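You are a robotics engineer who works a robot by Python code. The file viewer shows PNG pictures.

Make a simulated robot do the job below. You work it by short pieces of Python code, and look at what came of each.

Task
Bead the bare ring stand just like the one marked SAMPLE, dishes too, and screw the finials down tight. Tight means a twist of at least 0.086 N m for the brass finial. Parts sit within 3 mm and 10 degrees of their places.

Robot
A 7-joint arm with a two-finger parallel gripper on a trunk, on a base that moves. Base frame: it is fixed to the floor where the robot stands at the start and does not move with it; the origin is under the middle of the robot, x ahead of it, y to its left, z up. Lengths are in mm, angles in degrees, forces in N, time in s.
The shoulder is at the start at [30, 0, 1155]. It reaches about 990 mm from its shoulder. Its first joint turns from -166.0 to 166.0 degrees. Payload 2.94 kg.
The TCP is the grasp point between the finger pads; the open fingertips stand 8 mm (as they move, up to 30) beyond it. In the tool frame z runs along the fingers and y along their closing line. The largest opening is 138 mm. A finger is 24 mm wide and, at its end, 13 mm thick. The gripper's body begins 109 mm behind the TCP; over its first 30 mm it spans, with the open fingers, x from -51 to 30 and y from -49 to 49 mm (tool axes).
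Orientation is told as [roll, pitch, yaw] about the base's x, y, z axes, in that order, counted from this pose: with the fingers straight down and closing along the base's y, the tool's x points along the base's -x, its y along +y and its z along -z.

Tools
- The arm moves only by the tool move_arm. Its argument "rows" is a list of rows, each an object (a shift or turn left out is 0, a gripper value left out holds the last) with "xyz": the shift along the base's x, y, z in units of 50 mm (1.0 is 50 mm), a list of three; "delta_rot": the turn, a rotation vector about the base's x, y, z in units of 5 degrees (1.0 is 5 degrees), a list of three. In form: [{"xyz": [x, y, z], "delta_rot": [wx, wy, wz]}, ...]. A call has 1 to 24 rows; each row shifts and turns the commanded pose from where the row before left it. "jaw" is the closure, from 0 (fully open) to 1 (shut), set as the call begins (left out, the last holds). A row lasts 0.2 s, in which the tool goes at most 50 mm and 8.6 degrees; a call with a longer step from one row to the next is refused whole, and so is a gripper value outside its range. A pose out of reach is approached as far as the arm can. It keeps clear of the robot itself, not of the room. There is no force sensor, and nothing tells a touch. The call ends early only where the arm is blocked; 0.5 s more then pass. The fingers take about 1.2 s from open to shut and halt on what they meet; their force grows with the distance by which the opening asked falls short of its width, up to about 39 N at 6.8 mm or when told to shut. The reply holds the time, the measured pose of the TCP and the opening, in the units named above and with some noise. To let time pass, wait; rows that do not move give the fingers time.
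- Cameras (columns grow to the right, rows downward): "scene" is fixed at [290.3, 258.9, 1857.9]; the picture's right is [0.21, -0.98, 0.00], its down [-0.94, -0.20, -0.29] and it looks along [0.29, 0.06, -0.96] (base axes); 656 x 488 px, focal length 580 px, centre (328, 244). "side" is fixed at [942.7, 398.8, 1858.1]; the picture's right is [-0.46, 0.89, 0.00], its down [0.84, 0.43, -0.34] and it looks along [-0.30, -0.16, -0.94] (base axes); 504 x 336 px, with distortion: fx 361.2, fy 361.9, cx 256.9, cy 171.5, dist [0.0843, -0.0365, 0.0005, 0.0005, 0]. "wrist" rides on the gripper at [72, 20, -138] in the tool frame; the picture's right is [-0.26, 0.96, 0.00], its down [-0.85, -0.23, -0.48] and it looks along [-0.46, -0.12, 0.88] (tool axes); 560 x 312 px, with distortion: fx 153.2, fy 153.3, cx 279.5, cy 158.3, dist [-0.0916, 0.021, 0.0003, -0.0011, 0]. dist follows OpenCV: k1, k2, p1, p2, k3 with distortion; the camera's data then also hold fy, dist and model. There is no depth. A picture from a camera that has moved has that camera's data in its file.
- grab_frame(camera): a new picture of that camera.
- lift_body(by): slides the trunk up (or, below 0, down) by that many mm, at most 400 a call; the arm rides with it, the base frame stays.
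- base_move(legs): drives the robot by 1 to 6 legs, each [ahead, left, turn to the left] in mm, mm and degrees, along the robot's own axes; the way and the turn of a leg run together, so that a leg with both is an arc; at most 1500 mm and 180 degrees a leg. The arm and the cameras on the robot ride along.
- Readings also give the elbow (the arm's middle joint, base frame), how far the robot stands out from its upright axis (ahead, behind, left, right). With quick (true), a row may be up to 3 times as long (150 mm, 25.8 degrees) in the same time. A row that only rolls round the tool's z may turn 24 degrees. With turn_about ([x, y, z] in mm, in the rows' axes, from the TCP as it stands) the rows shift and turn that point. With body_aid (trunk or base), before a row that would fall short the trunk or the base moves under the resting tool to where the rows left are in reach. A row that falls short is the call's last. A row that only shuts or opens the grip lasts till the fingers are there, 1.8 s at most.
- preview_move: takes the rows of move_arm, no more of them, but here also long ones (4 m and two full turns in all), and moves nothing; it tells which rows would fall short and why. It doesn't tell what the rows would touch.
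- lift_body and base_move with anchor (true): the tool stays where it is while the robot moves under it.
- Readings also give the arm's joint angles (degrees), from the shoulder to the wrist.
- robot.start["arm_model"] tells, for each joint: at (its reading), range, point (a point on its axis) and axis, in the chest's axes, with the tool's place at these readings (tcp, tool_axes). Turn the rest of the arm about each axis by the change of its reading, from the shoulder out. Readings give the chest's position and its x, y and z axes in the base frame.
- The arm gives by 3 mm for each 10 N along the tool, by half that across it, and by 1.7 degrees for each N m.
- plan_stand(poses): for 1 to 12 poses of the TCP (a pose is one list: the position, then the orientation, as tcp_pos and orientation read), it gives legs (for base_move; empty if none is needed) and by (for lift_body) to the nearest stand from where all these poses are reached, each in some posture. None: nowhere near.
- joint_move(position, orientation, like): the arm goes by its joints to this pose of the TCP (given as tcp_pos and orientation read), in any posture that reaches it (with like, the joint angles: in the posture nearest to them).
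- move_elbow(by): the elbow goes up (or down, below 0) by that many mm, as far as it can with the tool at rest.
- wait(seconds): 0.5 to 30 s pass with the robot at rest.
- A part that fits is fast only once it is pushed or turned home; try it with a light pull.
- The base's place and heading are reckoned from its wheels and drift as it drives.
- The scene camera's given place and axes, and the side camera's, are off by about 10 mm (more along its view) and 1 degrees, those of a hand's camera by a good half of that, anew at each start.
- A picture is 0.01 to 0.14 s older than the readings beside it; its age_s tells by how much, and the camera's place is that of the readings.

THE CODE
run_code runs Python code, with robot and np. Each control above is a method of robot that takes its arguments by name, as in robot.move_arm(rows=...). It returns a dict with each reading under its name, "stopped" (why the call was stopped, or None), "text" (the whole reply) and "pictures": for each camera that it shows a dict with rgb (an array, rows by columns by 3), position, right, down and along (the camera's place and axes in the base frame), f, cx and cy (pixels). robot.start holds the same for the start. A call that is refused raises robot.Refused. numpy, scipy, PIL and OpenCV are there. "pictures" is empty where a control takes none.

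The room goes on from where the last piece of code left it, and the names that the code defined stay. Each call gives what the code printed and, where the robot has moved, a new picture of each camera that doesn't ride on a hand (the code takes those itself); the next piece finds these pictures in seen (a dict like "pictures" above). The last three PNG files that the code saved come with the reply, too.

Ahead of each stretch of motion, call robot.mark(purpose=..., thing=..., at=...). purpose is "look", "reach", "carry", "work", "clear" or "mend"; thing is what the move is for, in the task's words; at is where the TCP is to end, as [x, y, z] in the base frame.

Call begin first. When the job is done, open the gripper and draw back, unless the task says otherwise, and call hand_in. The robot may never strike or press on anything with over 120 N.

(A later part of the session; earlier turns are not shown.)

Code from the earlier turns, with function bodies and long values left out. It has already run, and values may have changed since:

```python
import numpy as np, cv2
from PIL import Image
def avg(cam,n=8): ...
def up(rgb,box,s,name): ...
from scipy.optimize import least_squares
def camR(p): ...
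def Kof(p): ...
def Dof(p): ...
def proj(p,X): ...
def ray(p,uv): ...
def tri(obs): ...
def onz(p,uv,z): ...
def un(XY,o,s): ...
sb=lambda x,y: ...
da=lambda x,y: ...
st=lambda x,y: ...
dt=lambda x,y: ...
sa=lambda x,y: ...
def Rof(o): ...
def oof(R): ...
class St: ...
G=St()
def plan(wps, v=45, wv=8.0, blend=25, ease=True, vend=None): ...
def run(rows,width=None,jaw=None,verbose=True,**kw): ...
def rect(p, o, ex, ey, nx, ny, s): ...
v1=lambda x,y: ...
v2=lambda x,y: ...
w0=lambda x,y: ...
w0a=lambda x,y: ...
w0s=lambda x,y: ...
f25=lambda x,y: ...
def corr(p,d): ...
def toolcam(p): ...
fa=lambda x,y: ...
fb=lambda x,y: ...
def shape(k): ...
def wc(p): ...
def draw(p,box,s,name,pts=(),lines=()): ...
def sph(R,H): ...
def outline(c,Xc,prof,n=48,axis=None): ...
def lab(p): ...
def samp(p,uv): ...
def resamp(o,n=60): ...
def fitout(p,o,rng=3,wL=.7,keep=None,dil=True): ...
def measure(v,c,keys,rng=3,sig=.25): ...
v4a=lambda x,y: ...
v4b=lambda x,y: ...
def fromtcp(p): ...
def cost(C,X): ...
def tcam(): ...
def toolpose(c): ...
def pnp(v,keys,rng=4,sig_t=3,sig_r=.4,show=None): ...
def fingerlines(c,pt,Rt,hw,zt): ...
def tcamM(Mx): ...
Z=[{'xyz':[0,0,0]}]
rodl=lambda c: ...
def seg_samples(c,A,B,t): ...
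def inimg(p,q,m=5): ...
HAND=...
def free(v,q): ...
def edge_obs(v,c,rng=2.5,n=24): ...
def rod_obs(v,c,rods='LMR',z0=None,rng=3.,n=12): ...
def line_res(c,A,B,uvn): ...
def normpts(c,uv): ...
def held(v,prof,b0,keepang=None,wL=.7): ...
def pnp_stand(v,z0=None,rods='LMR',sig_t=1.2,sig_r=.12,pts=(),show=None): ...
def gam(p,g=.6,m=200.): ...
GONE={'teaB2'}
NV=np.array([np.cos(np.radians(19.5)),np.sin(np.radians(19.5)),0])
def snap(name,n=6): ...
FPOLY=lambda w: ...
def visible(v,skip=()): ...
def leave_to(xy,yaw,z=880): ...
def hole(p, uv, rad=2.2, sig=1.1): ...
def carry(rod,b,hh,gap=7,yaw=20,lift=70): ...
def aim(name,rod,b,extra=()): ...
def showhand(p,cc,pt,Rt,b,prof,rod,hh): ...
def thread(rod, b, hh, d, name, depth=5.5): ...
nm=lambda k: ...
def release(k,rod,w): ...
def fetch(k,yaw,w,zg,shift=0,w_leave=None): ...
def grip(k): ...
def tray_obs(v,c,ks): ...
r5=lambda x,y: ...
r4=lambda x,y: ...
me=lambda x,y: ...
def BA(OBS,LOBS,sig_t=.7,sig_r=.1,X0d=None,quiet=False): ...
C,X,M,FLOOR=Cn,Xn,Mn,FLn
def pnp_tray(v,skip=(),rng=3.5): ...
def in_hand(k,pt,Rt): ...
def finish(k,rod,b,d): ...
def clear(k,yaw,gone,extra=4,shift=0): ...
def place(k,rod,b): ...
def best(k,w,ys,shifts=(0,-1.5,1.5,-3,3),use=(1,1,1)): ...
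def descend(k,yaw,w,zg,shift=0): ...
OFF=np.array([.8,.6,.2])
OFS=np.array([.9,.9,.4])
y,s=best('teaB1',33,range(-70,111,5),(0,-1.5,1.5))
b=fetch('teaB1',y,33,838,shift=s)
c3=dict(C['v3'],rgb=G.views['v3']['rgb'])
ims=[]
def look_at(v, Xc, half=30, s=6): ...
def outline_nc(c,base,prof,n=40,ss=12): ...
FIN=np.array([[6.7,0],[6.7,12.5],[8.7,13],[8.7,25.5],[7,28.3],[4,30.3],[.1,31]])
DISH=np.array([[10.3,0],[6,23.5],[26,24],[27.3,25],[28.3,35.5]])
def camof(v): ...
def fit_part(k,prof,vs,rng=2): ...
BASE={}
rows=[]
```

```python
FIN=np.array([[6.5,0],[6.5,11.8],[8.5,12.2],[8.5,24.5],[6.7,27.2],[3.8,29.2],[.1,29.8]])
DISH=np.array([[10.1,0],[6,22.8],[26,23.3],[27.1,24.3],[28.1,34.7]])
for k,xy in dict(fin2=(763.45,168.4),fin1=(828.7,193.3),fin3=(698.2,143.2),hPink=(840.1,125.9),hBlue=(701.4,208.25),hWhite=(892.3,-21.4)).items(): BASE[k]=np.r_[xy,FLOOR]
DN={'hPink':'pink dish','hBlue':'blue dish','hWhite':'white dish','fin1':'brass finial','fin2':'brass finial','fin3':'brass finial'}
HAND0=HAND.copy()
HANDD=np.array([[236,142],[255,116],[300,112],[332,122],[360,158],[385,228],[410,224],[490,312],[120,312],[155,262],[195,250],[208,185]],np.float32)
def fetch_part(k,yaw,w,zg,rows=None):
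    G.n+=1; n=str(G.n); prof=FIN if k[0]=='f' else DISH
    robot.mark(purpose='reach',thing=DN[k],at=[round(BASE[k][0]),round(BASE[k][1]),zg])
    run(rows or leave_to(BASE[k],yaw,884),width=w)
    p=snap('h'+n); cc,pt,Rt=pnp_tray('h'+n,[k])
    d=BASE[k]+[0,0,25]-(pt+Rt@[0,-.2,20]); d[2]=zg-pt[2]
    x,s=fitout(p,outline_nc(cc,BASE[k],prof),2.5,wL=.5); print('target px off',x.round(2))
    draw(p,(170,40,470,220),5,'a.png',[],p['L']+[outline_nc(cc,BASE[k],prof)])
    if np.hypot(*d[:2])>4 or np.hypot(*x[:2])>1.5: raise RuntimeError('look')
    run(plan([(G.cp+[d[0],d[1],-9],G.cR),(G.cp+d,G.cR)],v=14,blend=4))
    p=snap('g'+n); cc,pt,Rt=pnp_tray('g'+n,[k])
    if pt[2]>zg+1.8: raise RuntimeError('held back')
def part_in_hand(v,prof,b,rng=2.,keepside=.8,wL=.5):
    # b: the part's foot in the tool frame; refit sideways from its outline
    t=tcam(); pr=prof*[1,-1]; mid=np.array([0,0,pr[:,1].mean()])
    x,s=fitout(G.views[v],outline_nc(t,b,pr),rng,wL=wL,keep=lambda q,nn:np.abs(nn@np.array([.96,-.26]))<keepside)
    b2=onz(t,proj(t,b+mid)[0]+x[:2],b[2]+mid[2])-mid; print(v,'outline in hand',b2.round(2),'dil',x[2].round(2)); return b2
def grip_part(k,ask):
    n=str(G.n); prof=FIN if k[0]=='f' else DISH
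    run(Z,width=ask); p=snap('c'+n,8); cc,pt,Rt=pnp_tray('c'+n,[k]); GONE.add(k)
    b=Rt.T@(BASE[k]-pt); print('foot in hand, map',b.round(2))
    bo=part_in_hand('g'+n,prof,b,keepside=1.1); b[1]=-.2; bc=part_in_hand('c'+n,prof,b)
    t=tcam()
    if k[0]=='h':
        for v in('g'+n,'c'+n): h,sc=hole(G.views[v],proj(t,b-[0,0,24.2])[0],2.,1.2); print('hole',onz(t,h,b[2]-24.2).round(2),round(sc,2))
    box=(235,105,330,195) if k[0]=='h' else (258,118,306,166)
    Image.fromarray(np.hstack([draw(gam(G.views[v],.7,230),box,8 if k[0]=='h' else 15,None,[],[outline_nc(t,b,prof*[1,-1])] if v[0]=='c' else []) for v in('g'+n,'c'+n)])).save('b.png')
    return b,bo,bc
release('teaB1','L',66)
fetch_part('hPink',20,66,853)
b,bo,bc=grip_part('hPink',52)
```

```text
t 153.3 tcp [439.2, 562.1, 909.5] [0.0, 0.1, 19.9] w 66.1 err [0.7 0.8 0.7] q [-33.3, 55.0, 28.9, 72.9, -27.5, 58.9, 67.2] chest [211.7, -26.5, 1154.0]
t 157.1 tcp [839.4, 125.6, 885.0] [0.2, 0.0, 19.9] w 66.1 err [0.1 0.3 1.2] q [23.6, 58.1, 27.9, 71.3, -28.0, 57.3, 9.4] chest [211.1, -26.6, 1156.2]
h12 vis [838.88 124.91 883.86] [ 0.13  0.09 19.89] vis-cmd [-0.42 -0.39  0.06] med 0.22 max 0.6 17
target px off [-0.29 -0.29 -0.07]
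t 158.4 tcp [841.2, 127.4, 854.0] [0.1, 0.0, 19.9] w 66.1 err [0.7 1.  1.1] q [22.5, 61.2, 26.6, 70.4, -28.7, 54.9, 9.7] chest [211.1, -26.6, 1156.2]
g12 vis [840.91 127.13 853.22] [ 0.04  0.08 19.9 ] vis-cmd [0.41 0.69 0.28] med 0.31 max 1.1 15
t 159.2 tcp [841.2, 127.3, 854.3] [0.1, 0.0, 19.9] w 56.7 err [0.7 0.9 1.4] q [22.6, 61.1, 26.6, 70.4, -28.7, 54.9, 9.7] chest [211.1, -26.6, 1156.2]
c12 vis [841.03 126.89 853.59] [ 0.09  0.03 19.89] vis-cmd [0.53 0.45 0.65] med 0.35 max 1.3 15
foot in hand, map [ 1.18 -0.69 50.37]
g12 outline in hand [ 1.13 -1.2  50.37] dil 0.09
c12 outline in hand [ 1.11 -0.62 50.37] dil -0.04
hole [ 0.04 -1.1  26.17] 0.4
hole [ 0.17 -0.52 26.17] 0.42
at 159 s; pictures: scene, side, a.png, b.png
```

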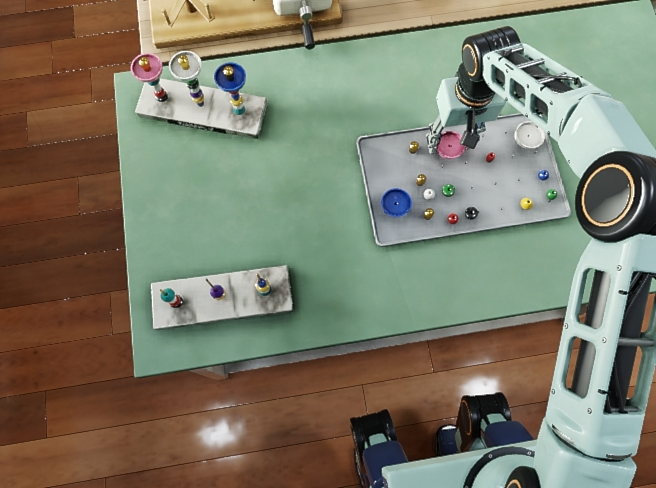

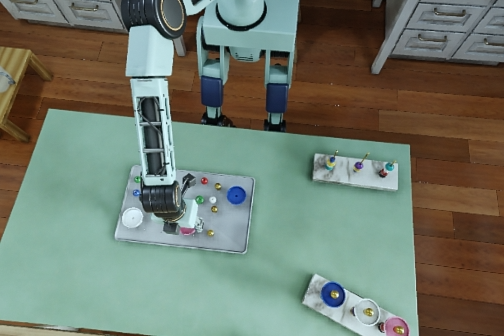

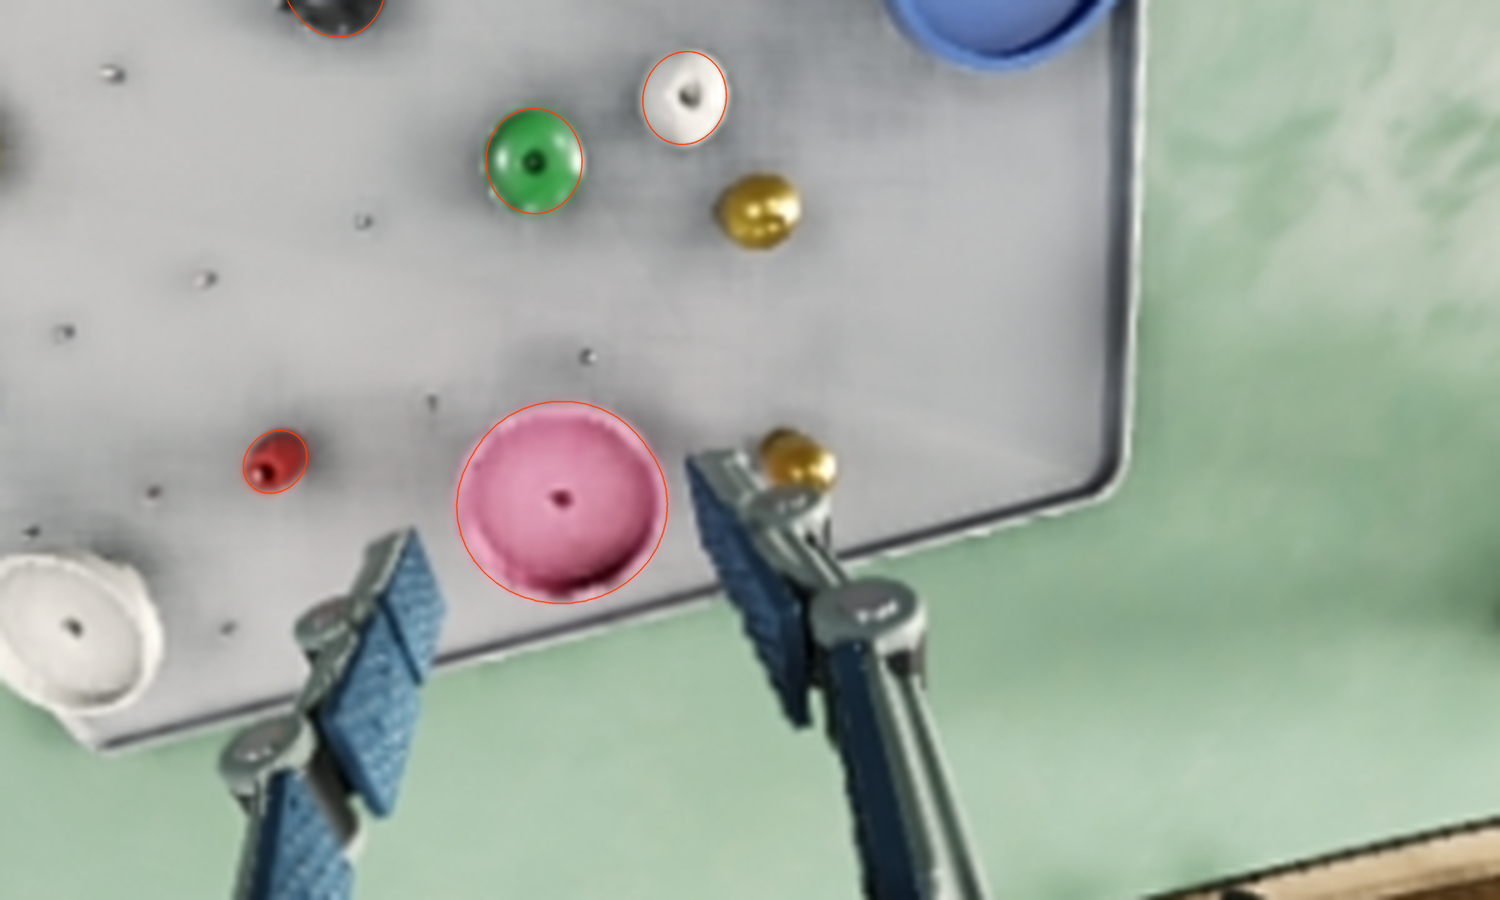

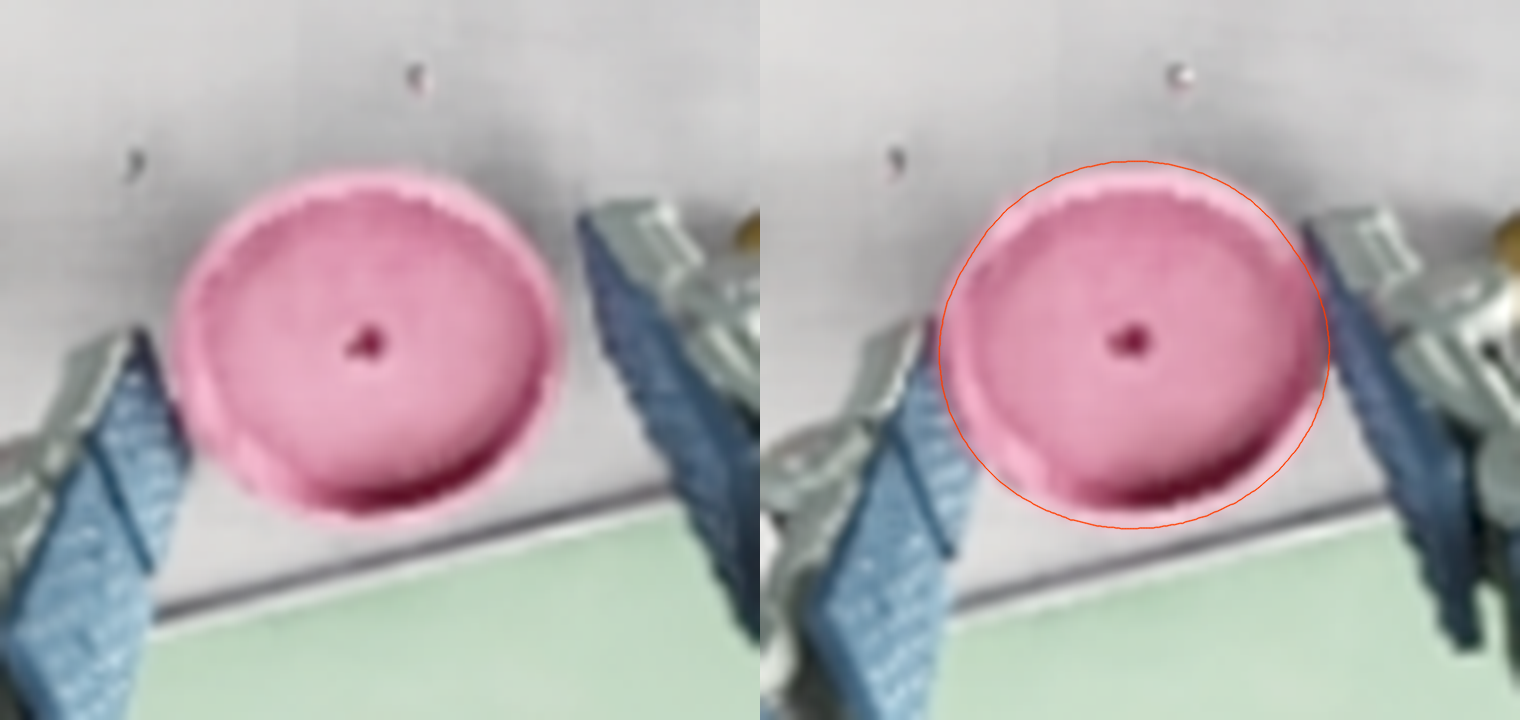

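```python
bf=np.array([.8,-.4,50.4]); bd=bf-[0,0,17.4]; HAND=HANDD
robot.mark(purpose='carry',thing='pink dish',at=[439,562,946])
carry('L',bd,17.4,lift=80)
p,cc,pt,Rt,d=aim('a12','L',bd)
part_in_hand('a12',DISH,bf); t=tcam(); h,sc=hole(p,proj(t,bf-[0,0,24.2])[0],2.5,1.2); print('hole',onz(t,h,bf[2]-24.2).round(2),sc)
draw(p,(150,40,400,200),6,'a.png',[o[2] for o in p['lobs']],[outline_nc(t,bf,DISH*[1,-1])]);
```

```text
t 163.2 tcp [439.1, 561.3, 983.0] [0.3, 0.0, 20.4] w 56.7 err [ 0.7 -0.5 -0.9] q [-31.7, 49.4, 32.3, 71.1, -26.1, 66.3, 65.9] chest [211.9, -26.4, 1154.3]
a12 vis [438.96 561.74 983.4 ] [ 0.26  0.02 20.26] vis-read [ 0.38 -0.23 -0.24] vis-cmd [ 0.55 -0.06 -0.5 ] rms 0.14 53
part->rod [  0.42   0.83 -23.5 ]
a12 outline in hand [ 0.92 -0.58 50.4 ] dil -0.09
hole [ 0.12 -0.1  26.2 ] 0.6525416575839831
at 163 s; pictures: scene, side, a.png
```

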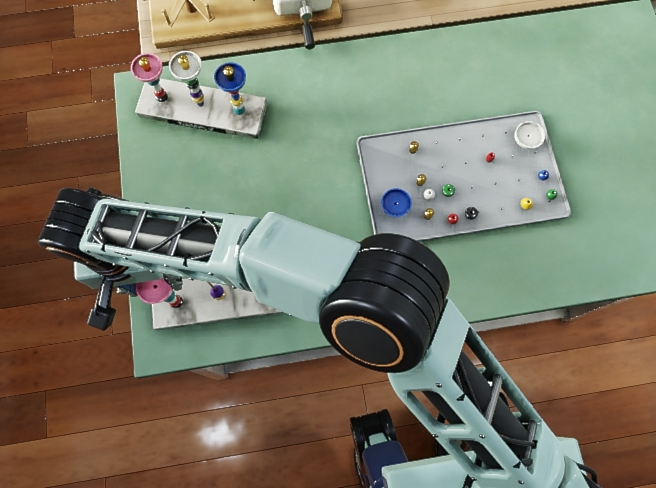

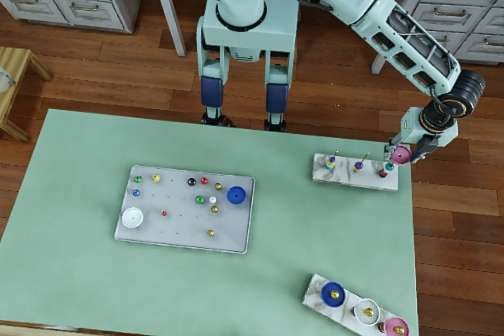

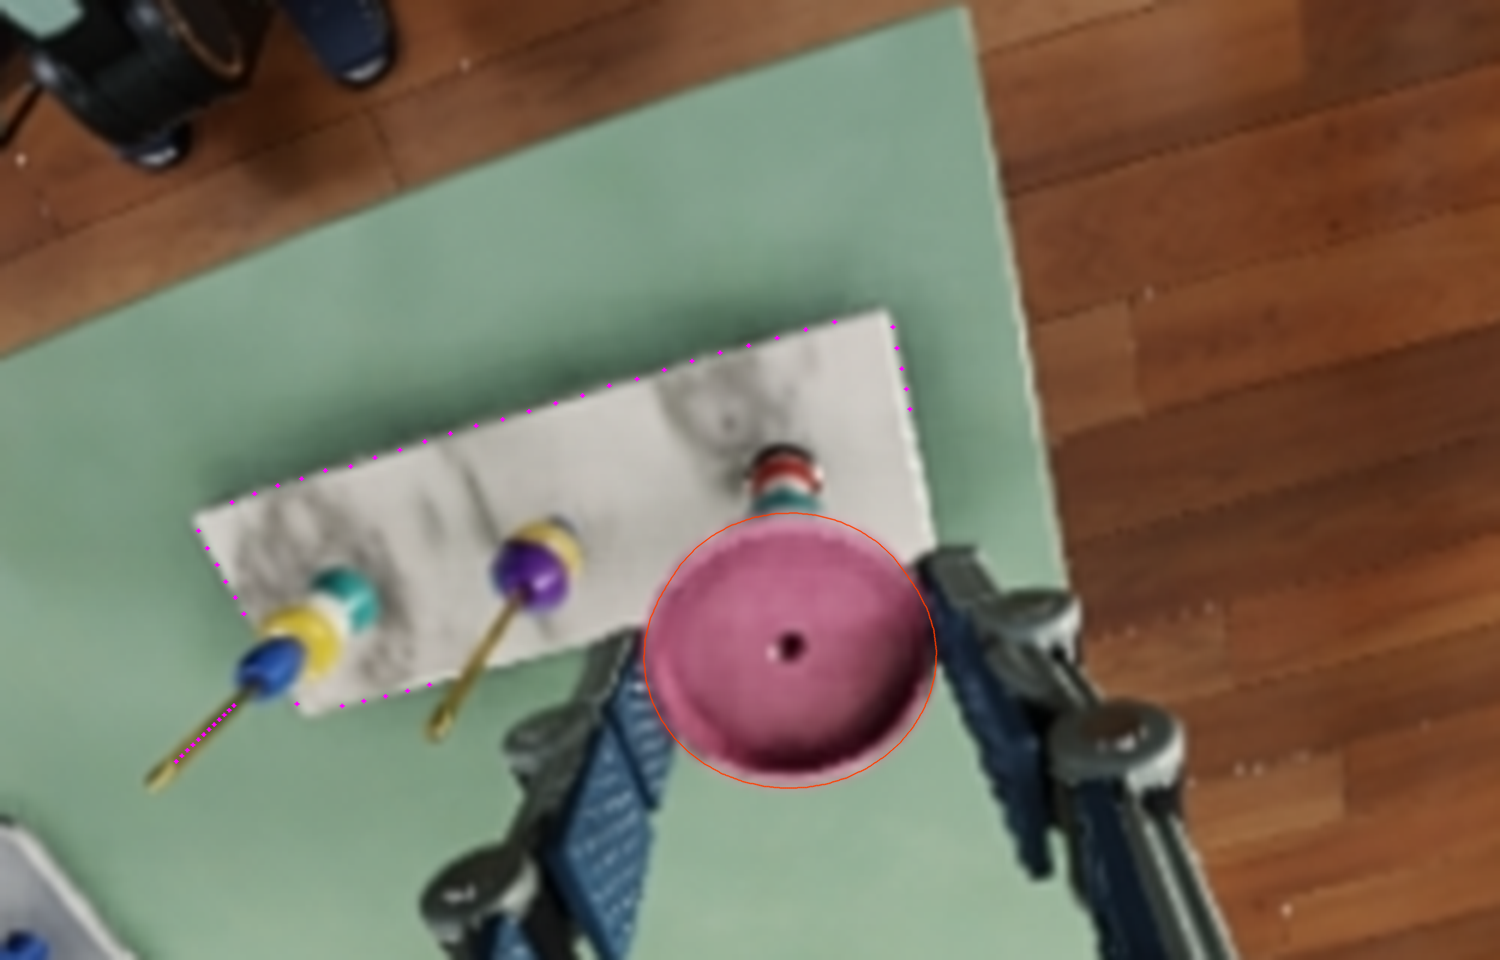

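```python
HANDD=np.array([[246,146],[258,136],[266,126],[296,124],[314,128],[332,138],[352,160],[385,228],[410,224],[490,312],[120,312],[155,262],[205,250],[218,186],[233,162]],np.float32); HAND=HANDD
z0={k:G.top[k]+12 for k in 'LMR'}; cc,pt,Rt=pnp_stand('a12',z0); d=X['rodL_top']-(pt+Rt@bd); print(d)
def thread_dish(rod,bf,d,n):
    bd=bf-[0,0,17.4]; t=tcam()
    run(plan([(G.cp+[d[0],d[1],-2.5],G.cR),(G.cp+[d[0],d[1],d[2]+17.4-5.5],G.cR)],v=5,blend=1))
    p,cc,pt,Rt,d2=aim('t'+n,rod,bd); lag=d2[2]+17.4-5.5; b2=part_in_hand('t'+n,DISH,bf); print('lag',round(lag,2))
    if lag<-1.6 or np.hypot(*d2[:2])>1.6 or np.hypot(*(b2-bf)[:2])>1.2:
        draw(p,(150,40,400,200),6,'a.png',[o[2] for o in p['lobs']],[outline_nc(t,bf,DISH*[1,-1])]); raise RuntimeError('check')
    dz=G.top[rod]+.8+bf[2]-pt[2]; m=.6*d2[:2]
    run(plan([(G.cp+[m[0],m[1],-8],G.cR),(G.cp+[m[0],m[1],dz],G.cR)],v=9,blend=3))
    p,cc,pt,Rt,d3=aim('t'+n+'e',rod,bd); print('gap under dish',round((pt+Rt@bf)[2]-G.top[rod],2)); part_in_hand('t'+n+'e',DISH,bf)
    draw(p,(150,40,400,200),6,'a.png',[proj(cc,X['rod%s_top'%k])[0] for k in 'LMR' if k!=rod],[outline_nc(t,bf,DISH*[1,-1])])
thread_dish('L',bf,d,'12')
```

```text
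a12 vis [439.04 561.74 983.24] [ 0.24  0.03 20.25] vis-read [ 0.46 -0.24 -0.4 ] vis-cmd [ 0.63 -0.07 -0.66] rms 0.13 68
[  0.337   0.849 -23.34 ]
t 164.5 tcp [438.3, 560.9, 973.9] [0.2, -0.1, 20.4] w 56.7 err [-0.5 -1.8  1.4] q [-31.9, 50.2, 31.8, 71.5, -26.4, 65.2, 66.0] chest [211.8, -26.6, 1154.3]
t12 vis [439.32 562.24 972.57] [ 0.18 -0.05 20.3 ] vis-read [ 0.39 -0.01 -0.49] vis-cmd [ 0.56 -0.42  0.11] rms 0.14 67
part->rod [  0.01   0.36 -12.67]
t12 outline in hand [ 0.88 -0.66 50.4 ] dil -0.08
lag -0.77
t 165.7 tcp [439.2, 562.8, 945.5] [0.3, 0.0, 20.4] w 56.7 err [ 0.4 -0.1  0.4] q [-31.7, 52.5, 32.1, 72.2, -28.2, 62.7, 67.0] chest [211.4, -26.1, 1153.9]
t12e vis [439.75 563.24 945.52] [ 0.25 -0.01 20.28] vis-read [ 0.33 -0.05  0.12] vis-cmd [0.99 0.37 0.43] rms 0.14 65
part->rod [-0.39 -0.67 14.38]
gap under dish 1.12
t12e outline in hand [ 1.22 -0.57 50.4 ] dil 0.05
at 166 s; pictures: scene, side, a.png
```

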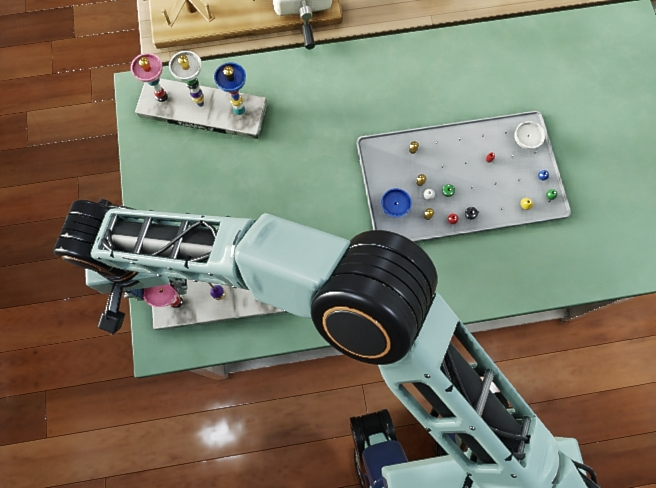

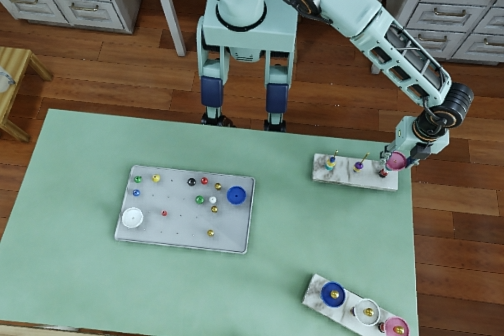

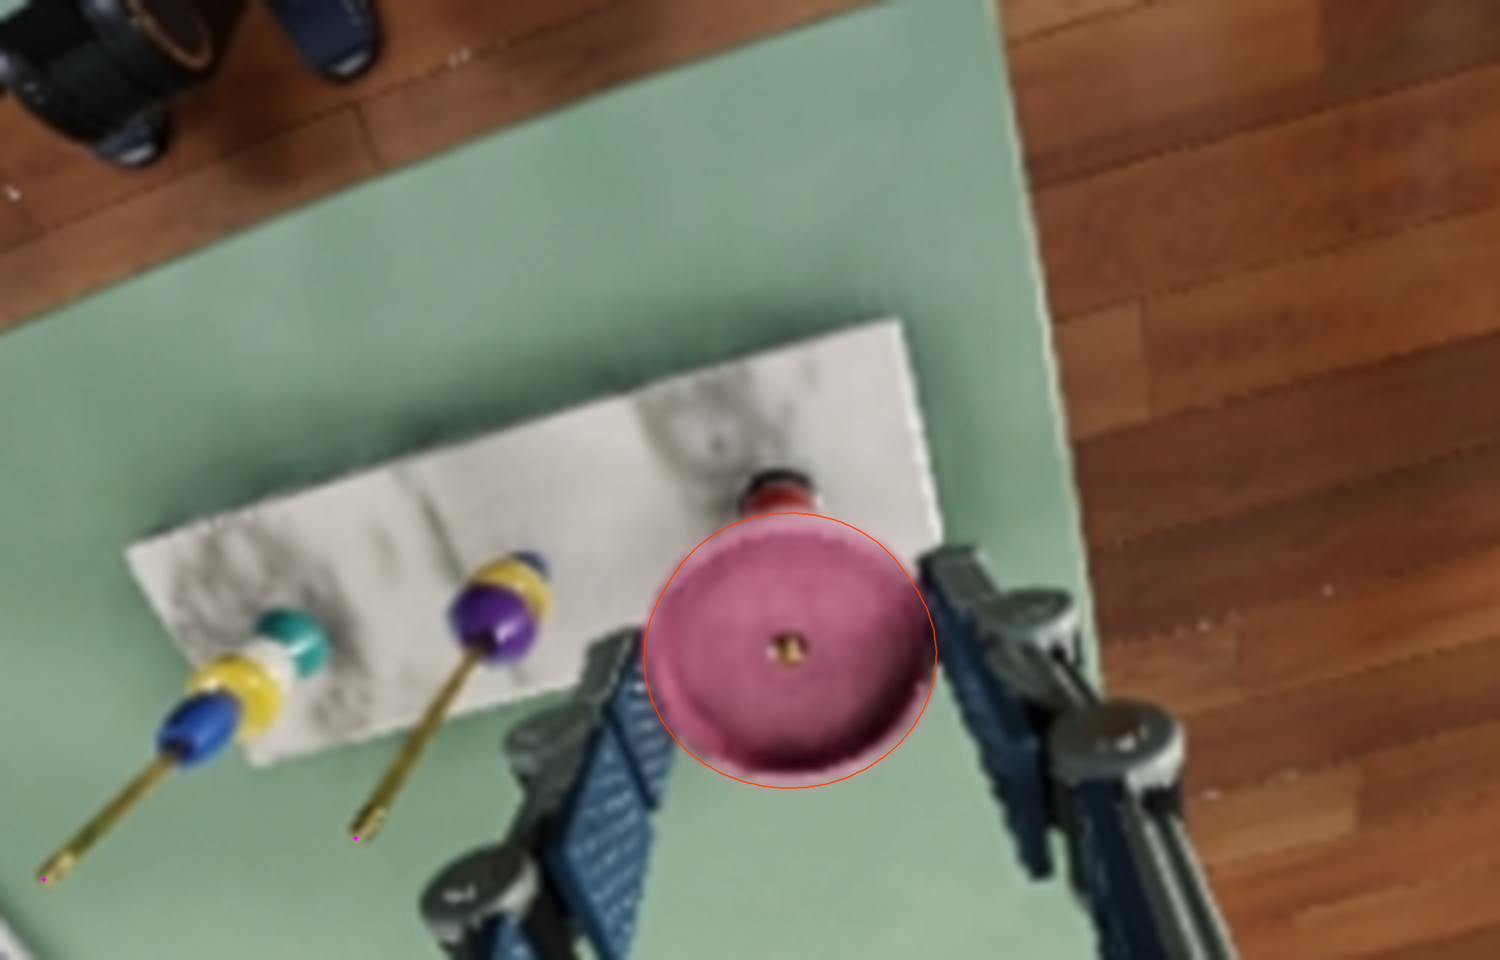

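```python
def release_dish(k,rod,w=65):
    robot.mark(purpose='clear',thing=DN[k],at=(G.cp+[0,0,30]).round().tolist())
    run(Z+plan([(G.cp+[0,0,16],G.cR),(G.cp+NV*12+[0,0,32],G.cR)],v=20,blend=6),width=w); G.top[rod]+=34.7
def to_tray(xy,yaw,z=884):
    R=Rof([0,0,yaw]); t=np.array([xy[0],xy[1],z])-OFF; w2=G.cp+NV*75+[0,-20,6]
    dv=t-w2; dv[2]=0; w3=t-dv/np.linalg.norm(dv)*25+[0,0,25]
    return plan([(w2,G.cR),(w3,R),(t,R)],blend=25)
X['fin2'][:2]=BASE['fin2'][:2]; X['fin1'][:2]=BASE['fin1'][:2]; X['fin3'][:2]=BASE['fin3'][:2]
print([(y,round(clear('fin2',y,GONE,4.5)[0],1)) for y in range(10,91,10)])
release_dish('hPink','L')
p=snap('d12'); HAND=HANDD; cc,pt,Rt=pnp_stand('d12',{k:G.top[k]+12 for k in 'LMR'})
draw(p,(220,70,360,190),9,'c.png',[],[outline_nc(cc,np.r_[X['rodL_top'][:2],G.top['L']-34.7],DISH)])
fetch_part('fin2',50,27,847,to_tray(BASE['fin2'],50))
b,bo,bc=grip_part('fin2',13.5)
```

```text
[(10, np.float64(4.2)), (20, np.float64(6.4)), (30, np.float64(7.9)), (40, np.float64(8.4)), (50, np.float64(7.9)), (60, np.float64(6.6)), (70, np.float64(4.3)), (80, np.float64(1.3)), (90, np.float64(-2.5))]
t 167.0 tcp [451.3, 567.3, 977.9] [0.3, 0.0, 20.4] w 65.2 err [1.2 0.4 0.8] q [-31.3, 51.3, 32.5, 68.5, -26.9, 67.2, 64.8] chest [211.3, -26.1, 1153.8]
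d12 vis [451.24 566.67 978.02] [ 0.24 -0.01 20.3 ] vis-read [ 0.54 -0.42  0.45] vis-cmd [ 1.17 -0.21  0.93] rms 0.14 72
t 170.5 tcp [762.9, 169.5, 883.7] [0.0, 0.0, 50.0] w 27.0 err [ 0.2  1.7 -0.1] q [25.6, 52.0, 35.7, 88.9, -36.2, 51.2, -5.9] chest [211.3, -26.0, 1154.2]
h13 vis [762.86 167.89 883.18] [ 0.02  0.01 49.97] vis-cmd [ 0.21  0.09 -0.62] med 0.27 max 0.7 17
target px off [-0.03 -0.18 -0.12]
t 171.7 tcp [764.0, 168.5, 847.6] [-0.1, 0.0, 50.0] w 27.0 err [ 0.9  0.1 -0. ] q [24.0, 55.5, 33.4, 88.3, -37.8, 48.0, -5.0] chest [211.3, -26.1, 1154.2]
g13 vis [764.21 167.98 847.62] [-0.09  0.03 49.96] vis-cmd [ 1.12 -0.45  0.  ] med 0.41 max 0.6 14
t 172.5 tcp [763.9, 168.5, 847.7] [-0.1, 0.0, 50.0] w 18.0 err [0.8 0.1 0.1] q [24.0, 55.4, 33.4, 88.3, -37.8, 47.9, -5.0] chest [211.3, -26.1, 1154.2]
c13 vis [764.07 168.01 847.64] [-0.11  0.03 49.97] vis-cmd [ 0.97 -0.42  0.02] med 0.47 max 0.6 15
foot in hand, map [ 0.08  0.81 44.42]
g13 outline in hand [ 0.56  1.08 44.42] dil -0.15
c13 outline in hand [ 0.53  0.42 44.42] dil -0.08
at 173 s; pictures: scene, side, c.png, a.png, b.png
```

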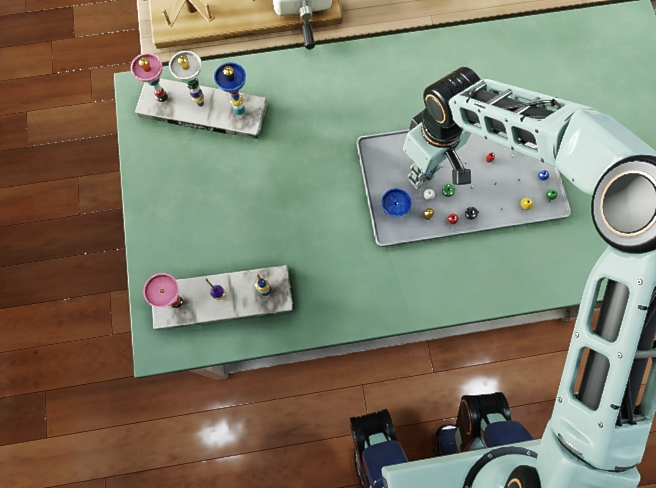

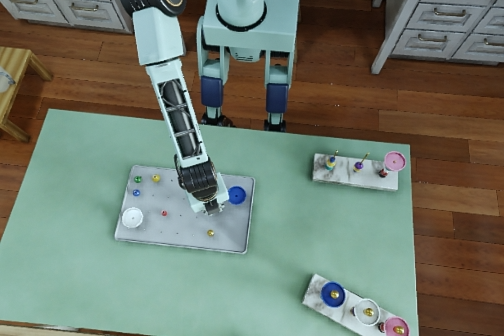

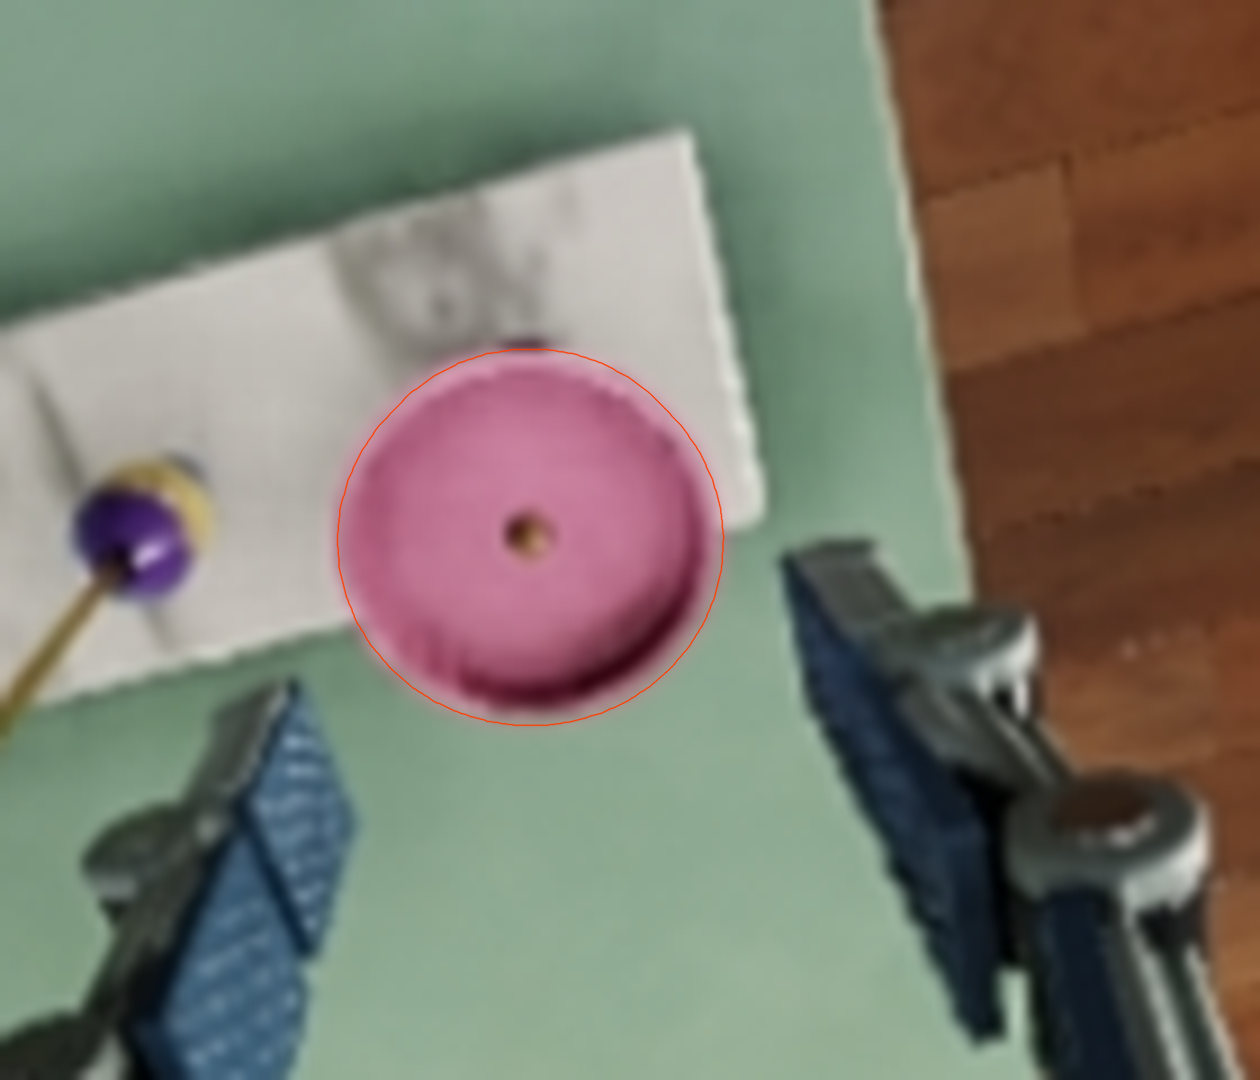

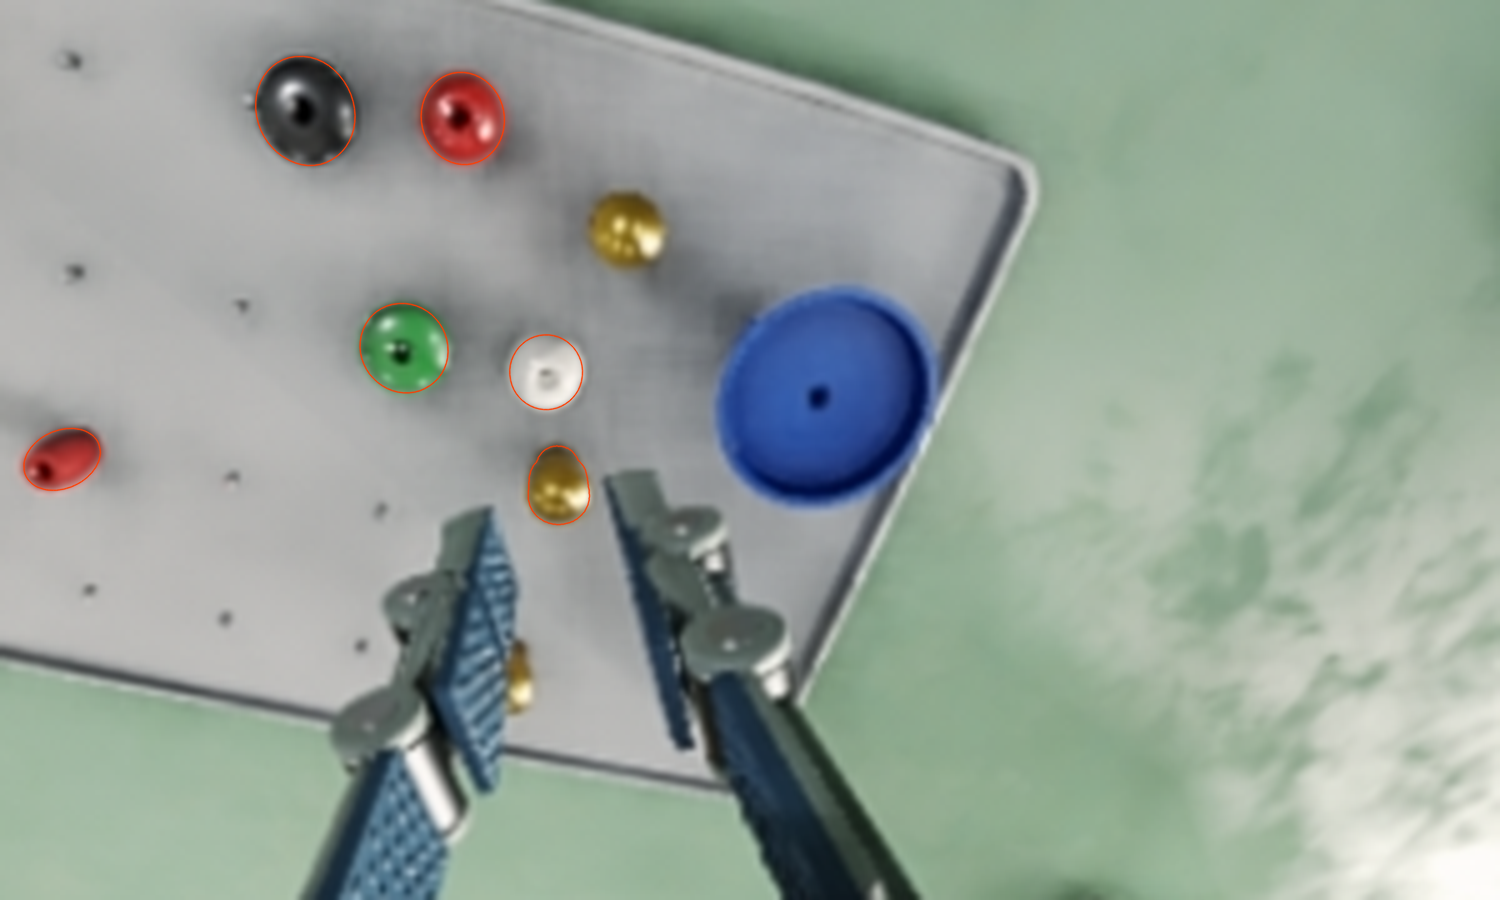

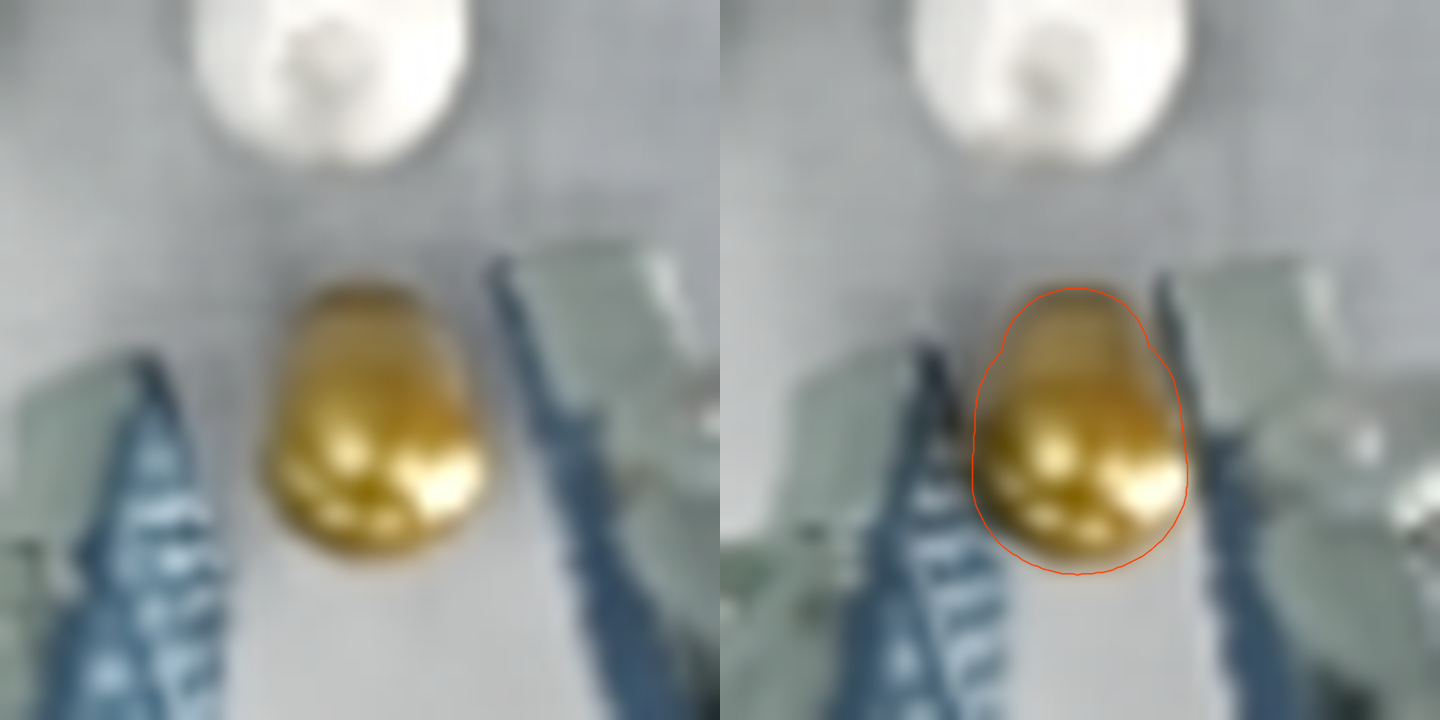

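```python
bf=np.array([.3,0,44.4]); HAND=HAND0
robot.mark(purpose='carry',thing='brass finial',at=[439,562,970])
def carry_fin(rod,bf,yaw=200,gap=9):
    R=Rof([0,0,yaw]); top=X['rod%s_top'%rod]; t=top+[0,0,gap]-R@bf-OFS
    w=t+NV*50+[0,-12,0]; w[2]=max(t[2]+14,975+bf[2]); w2=t+[0,0,14]
    y0=oof(G.cR)[2]; mid=G.cp+[0,0,65]
    rows=plan([(mid,Rof([0,0,y0+8])),(w,R),(w2,R),(t,R)],blend=22,wv=8.4)
    print(len(rows),robot.preview_move(rows=rows[:24])['text']); run(rows)
carry_fin('L',bf)
p,cc,pt,Rt,d=aim('a13','L',bf); part_in_hand('a13',FIN,bf); t=tcam()
dishL=np.r_[X['rodL_top'][:2],G.top['L']-34.7]
draw(p,(200,30,480,200),5.4,'a.png',[o[2] for o in p['lobs']]+[proj(cc,X['rod%s_top'%k])[0] for k in 'MR'],[outline_nc(cc,dishL,DISH)]);
draw(gam(p),(255,110,310,170),16,'b.png',[proj(cc,X['rodL_top'])[0]],[outline_nc(t,bf,FIN*[1,-1])]);
```

```text
22 every row is in reach
t 177.4 tcp [437.7, 560.2, 980.3] [-0.1, -0.1, -159.9] w 18.0 err [ 0.2 -0.9  0.4] q [-18.0, 63.1, 65.3, 71.3, -55.8, 78.0, -99.3] chest [212.2, -26.8, 1156.5]
a13 vis [437.76 559.01 980.06] [  -0.16   -0.15 -159.54] vis-read [ 0.04 -2.55 -0.03] vis-cmd [ 0.24 -2.04  0.16] rms 0.33 72
part->rod [ 0.82  2.87 -8.76]
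a13 outline in hand [ 0.51  0.13 44.4 ] dil -0.09
at 177 s; pictures: scene, side, a.png, b.png
```

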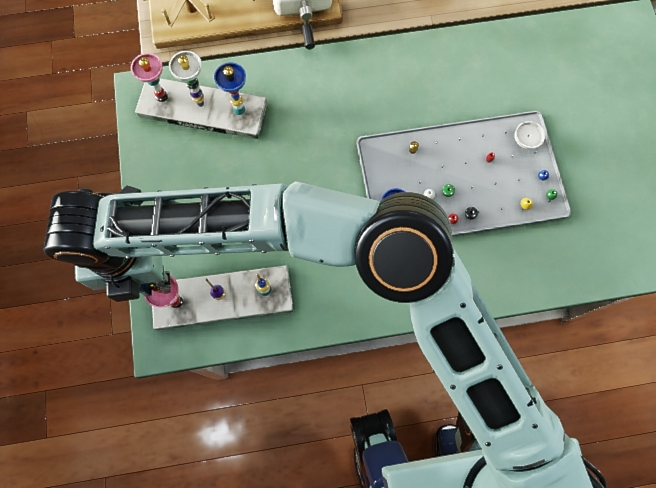

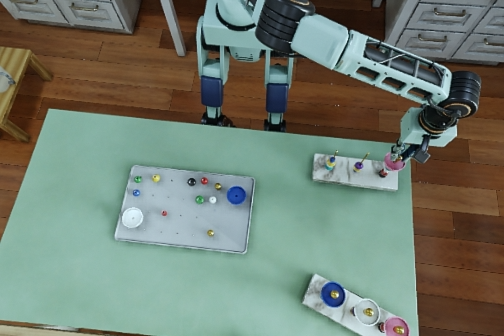

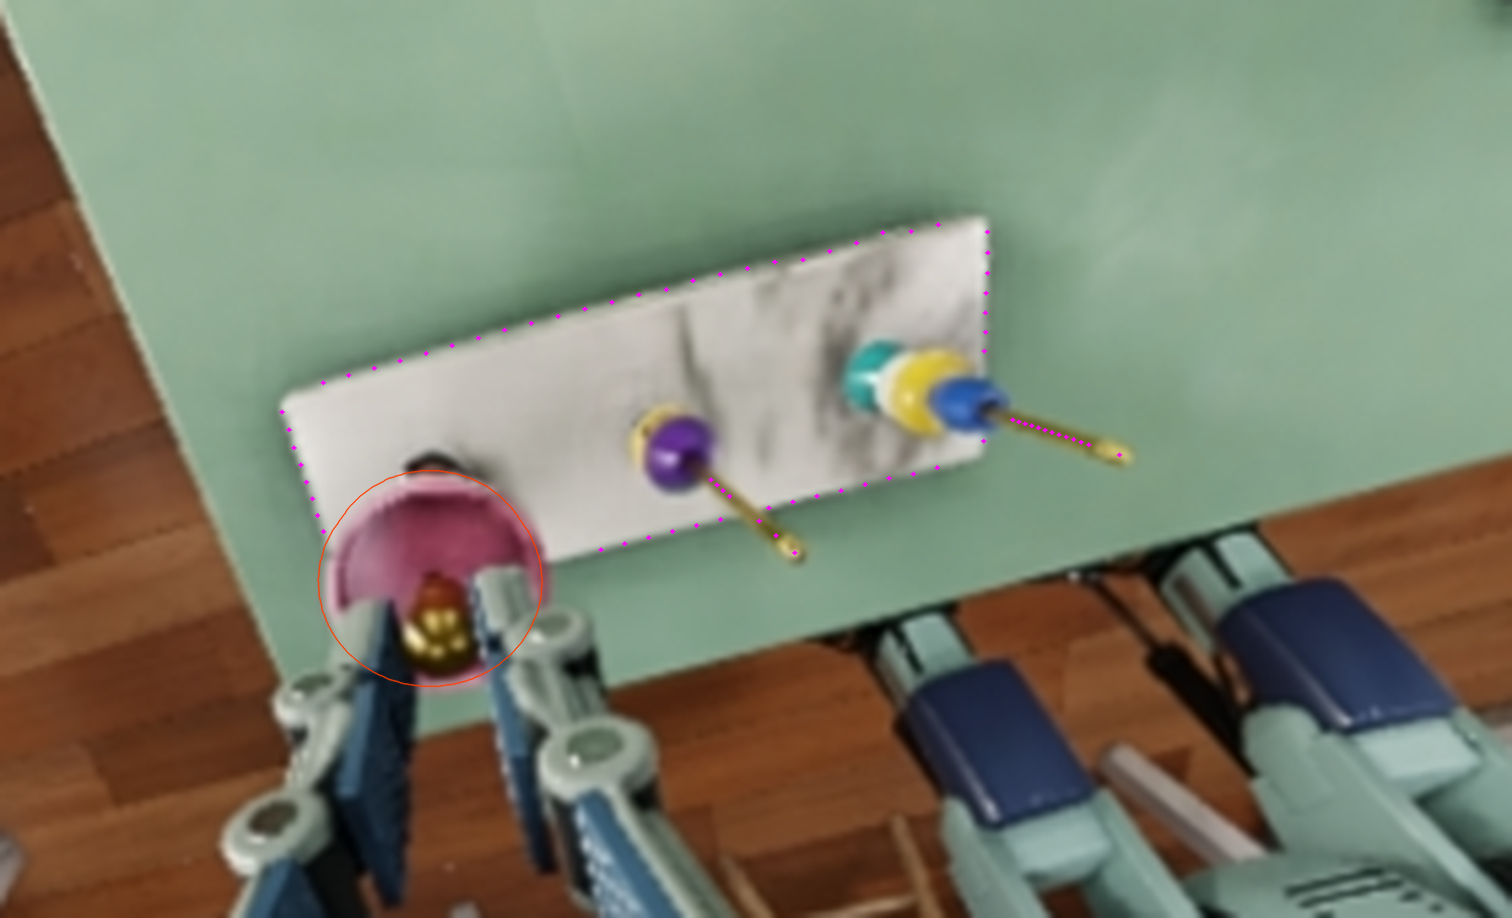

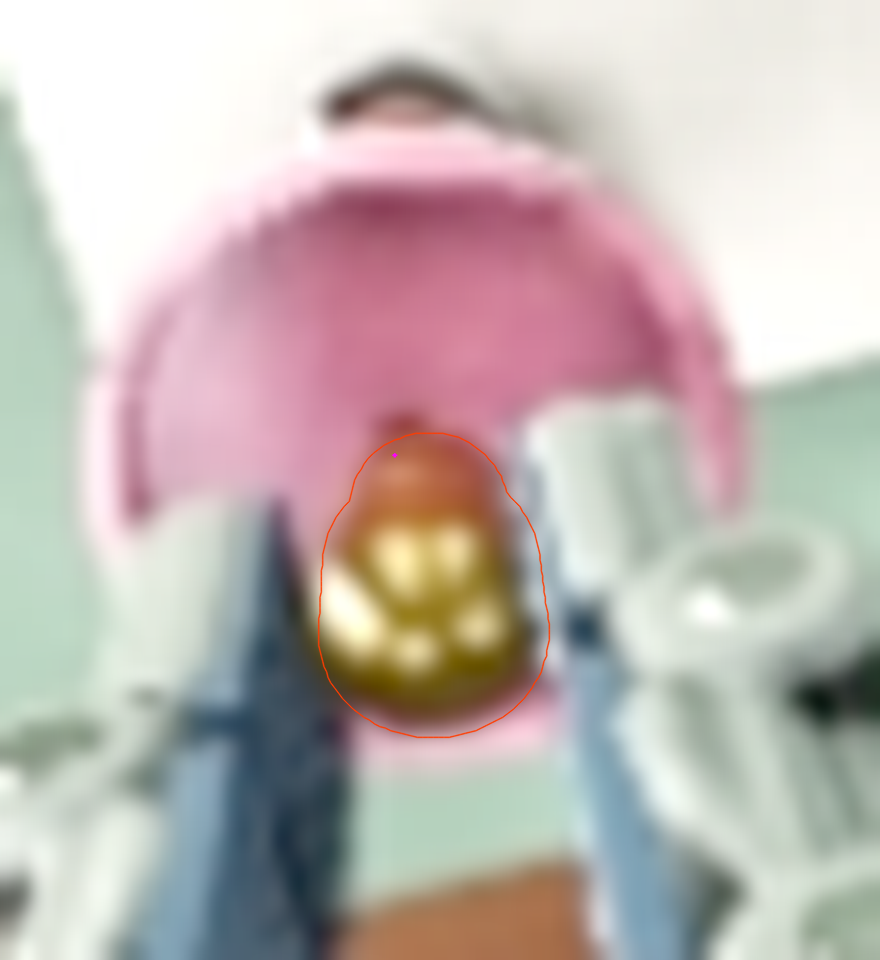

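```python
def dish_pts(v,cc,base,hw=9):
    # edge points of a dish on its post, away from the fingers
    p=G.views[v]; o=outline_nc(cc,base,DISH); t=tcam()
    fing=[np.array(proj(t,[[13,s*(hw-1),31],[13,s*(hw+15),31],[15,s*(hw+24),-5],[15,s*(hw+26),-50],[-13,s*(hw-1),-50],[-13,s*(hw-1),31]]),np.float32) for s in(1,-1)]
    fing=[cv2.convexHull(f) for f in fing]+[cv2.convexHull(outline_nc(t,np.array([0,0,44.]),FIN*[1,-1]).astype(np.float32))]
    keep=lambda q,nn:np.array([all(cv2.pointPolygonTest(f,(float(a),float(b)),True)<-1.5 for f in fing) for a,b in q])
    q,nn=resamp(o); m=keep(q,nn); x,s=fitout(p,o,2.5,wL=.5,keep=keep)
    mid=base+[0,0,30]; P=onz(cc,proj(cc,mid)[0]+x[:2],mid[2]); print(v,'dish off the rod',(P-mid)[:2].round(2),'dil',x[2].round(2),'n',m.sum())
    return P-[0,0,30],q[m]+x[:2]
P,q=dish_pts('d12',G.views['d12']['cc'],dishL,33)
P,q=dish_pts('a13',cc,dishL)
oo=G.views['a13']['lobs']
for pair in sorted({o[1] for o in oo}):
    s=[o for o in oo if o[1]==pair]; print(pair,line_res(cc,np.array([X[pair[0]]]*len(s)),np.array([X[pair[1]]]*len(s)),normpts(cc,[o[2] for o in s])).round(1))
draw(gam(p,.8,240),(240,60,430,170),8,'a.png',q);
print(G.r['elbow'])
```

```text
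d12 dish off the rod [-0.07 -0.48] dil -0.09 n 52
a13 dish off the rod [-0.95 -2.29] dil 0.07 n 28
('c1', 'c2') [ 0.1  0.   0.   0.  -0.1 -0.2 -0.3 -0.5 -0.4 -0.4 -0.5 -0.4 -0.6 -0.2 -0.7 -0.6 -0.5 -0.4  0.5  0.1 -0.3 -1.1 -0.  -0.1]
('c2', 'c3') [ 0.2  0.   0.   0.2  0.2  0.1  0.2 -0.3]
('c3', 'c4') [-0.2 -0.3 -0.1 -0.2 -0.3 -0.3 -0.3 -0.4 -0.4 -0.5 -0.5 -0.6 -0.7 -0.7]
('c4', 'c1') [0.3 0.2 0.3 0.2 0.3 0.  0.3 0.1]
('rodM_bot', 'rodM_top') [ 0.   0.   0.1  0.1 -0.1 -0.1]
('rodR_bot', 'rodR_top') [0.1 0.2 0.1 0.1 0.  0.1 0.1 0.1 0.  0.  0.  0.1]
[472.4, 214.9, 1305.7]
at 177 s; pictures: a.png
```

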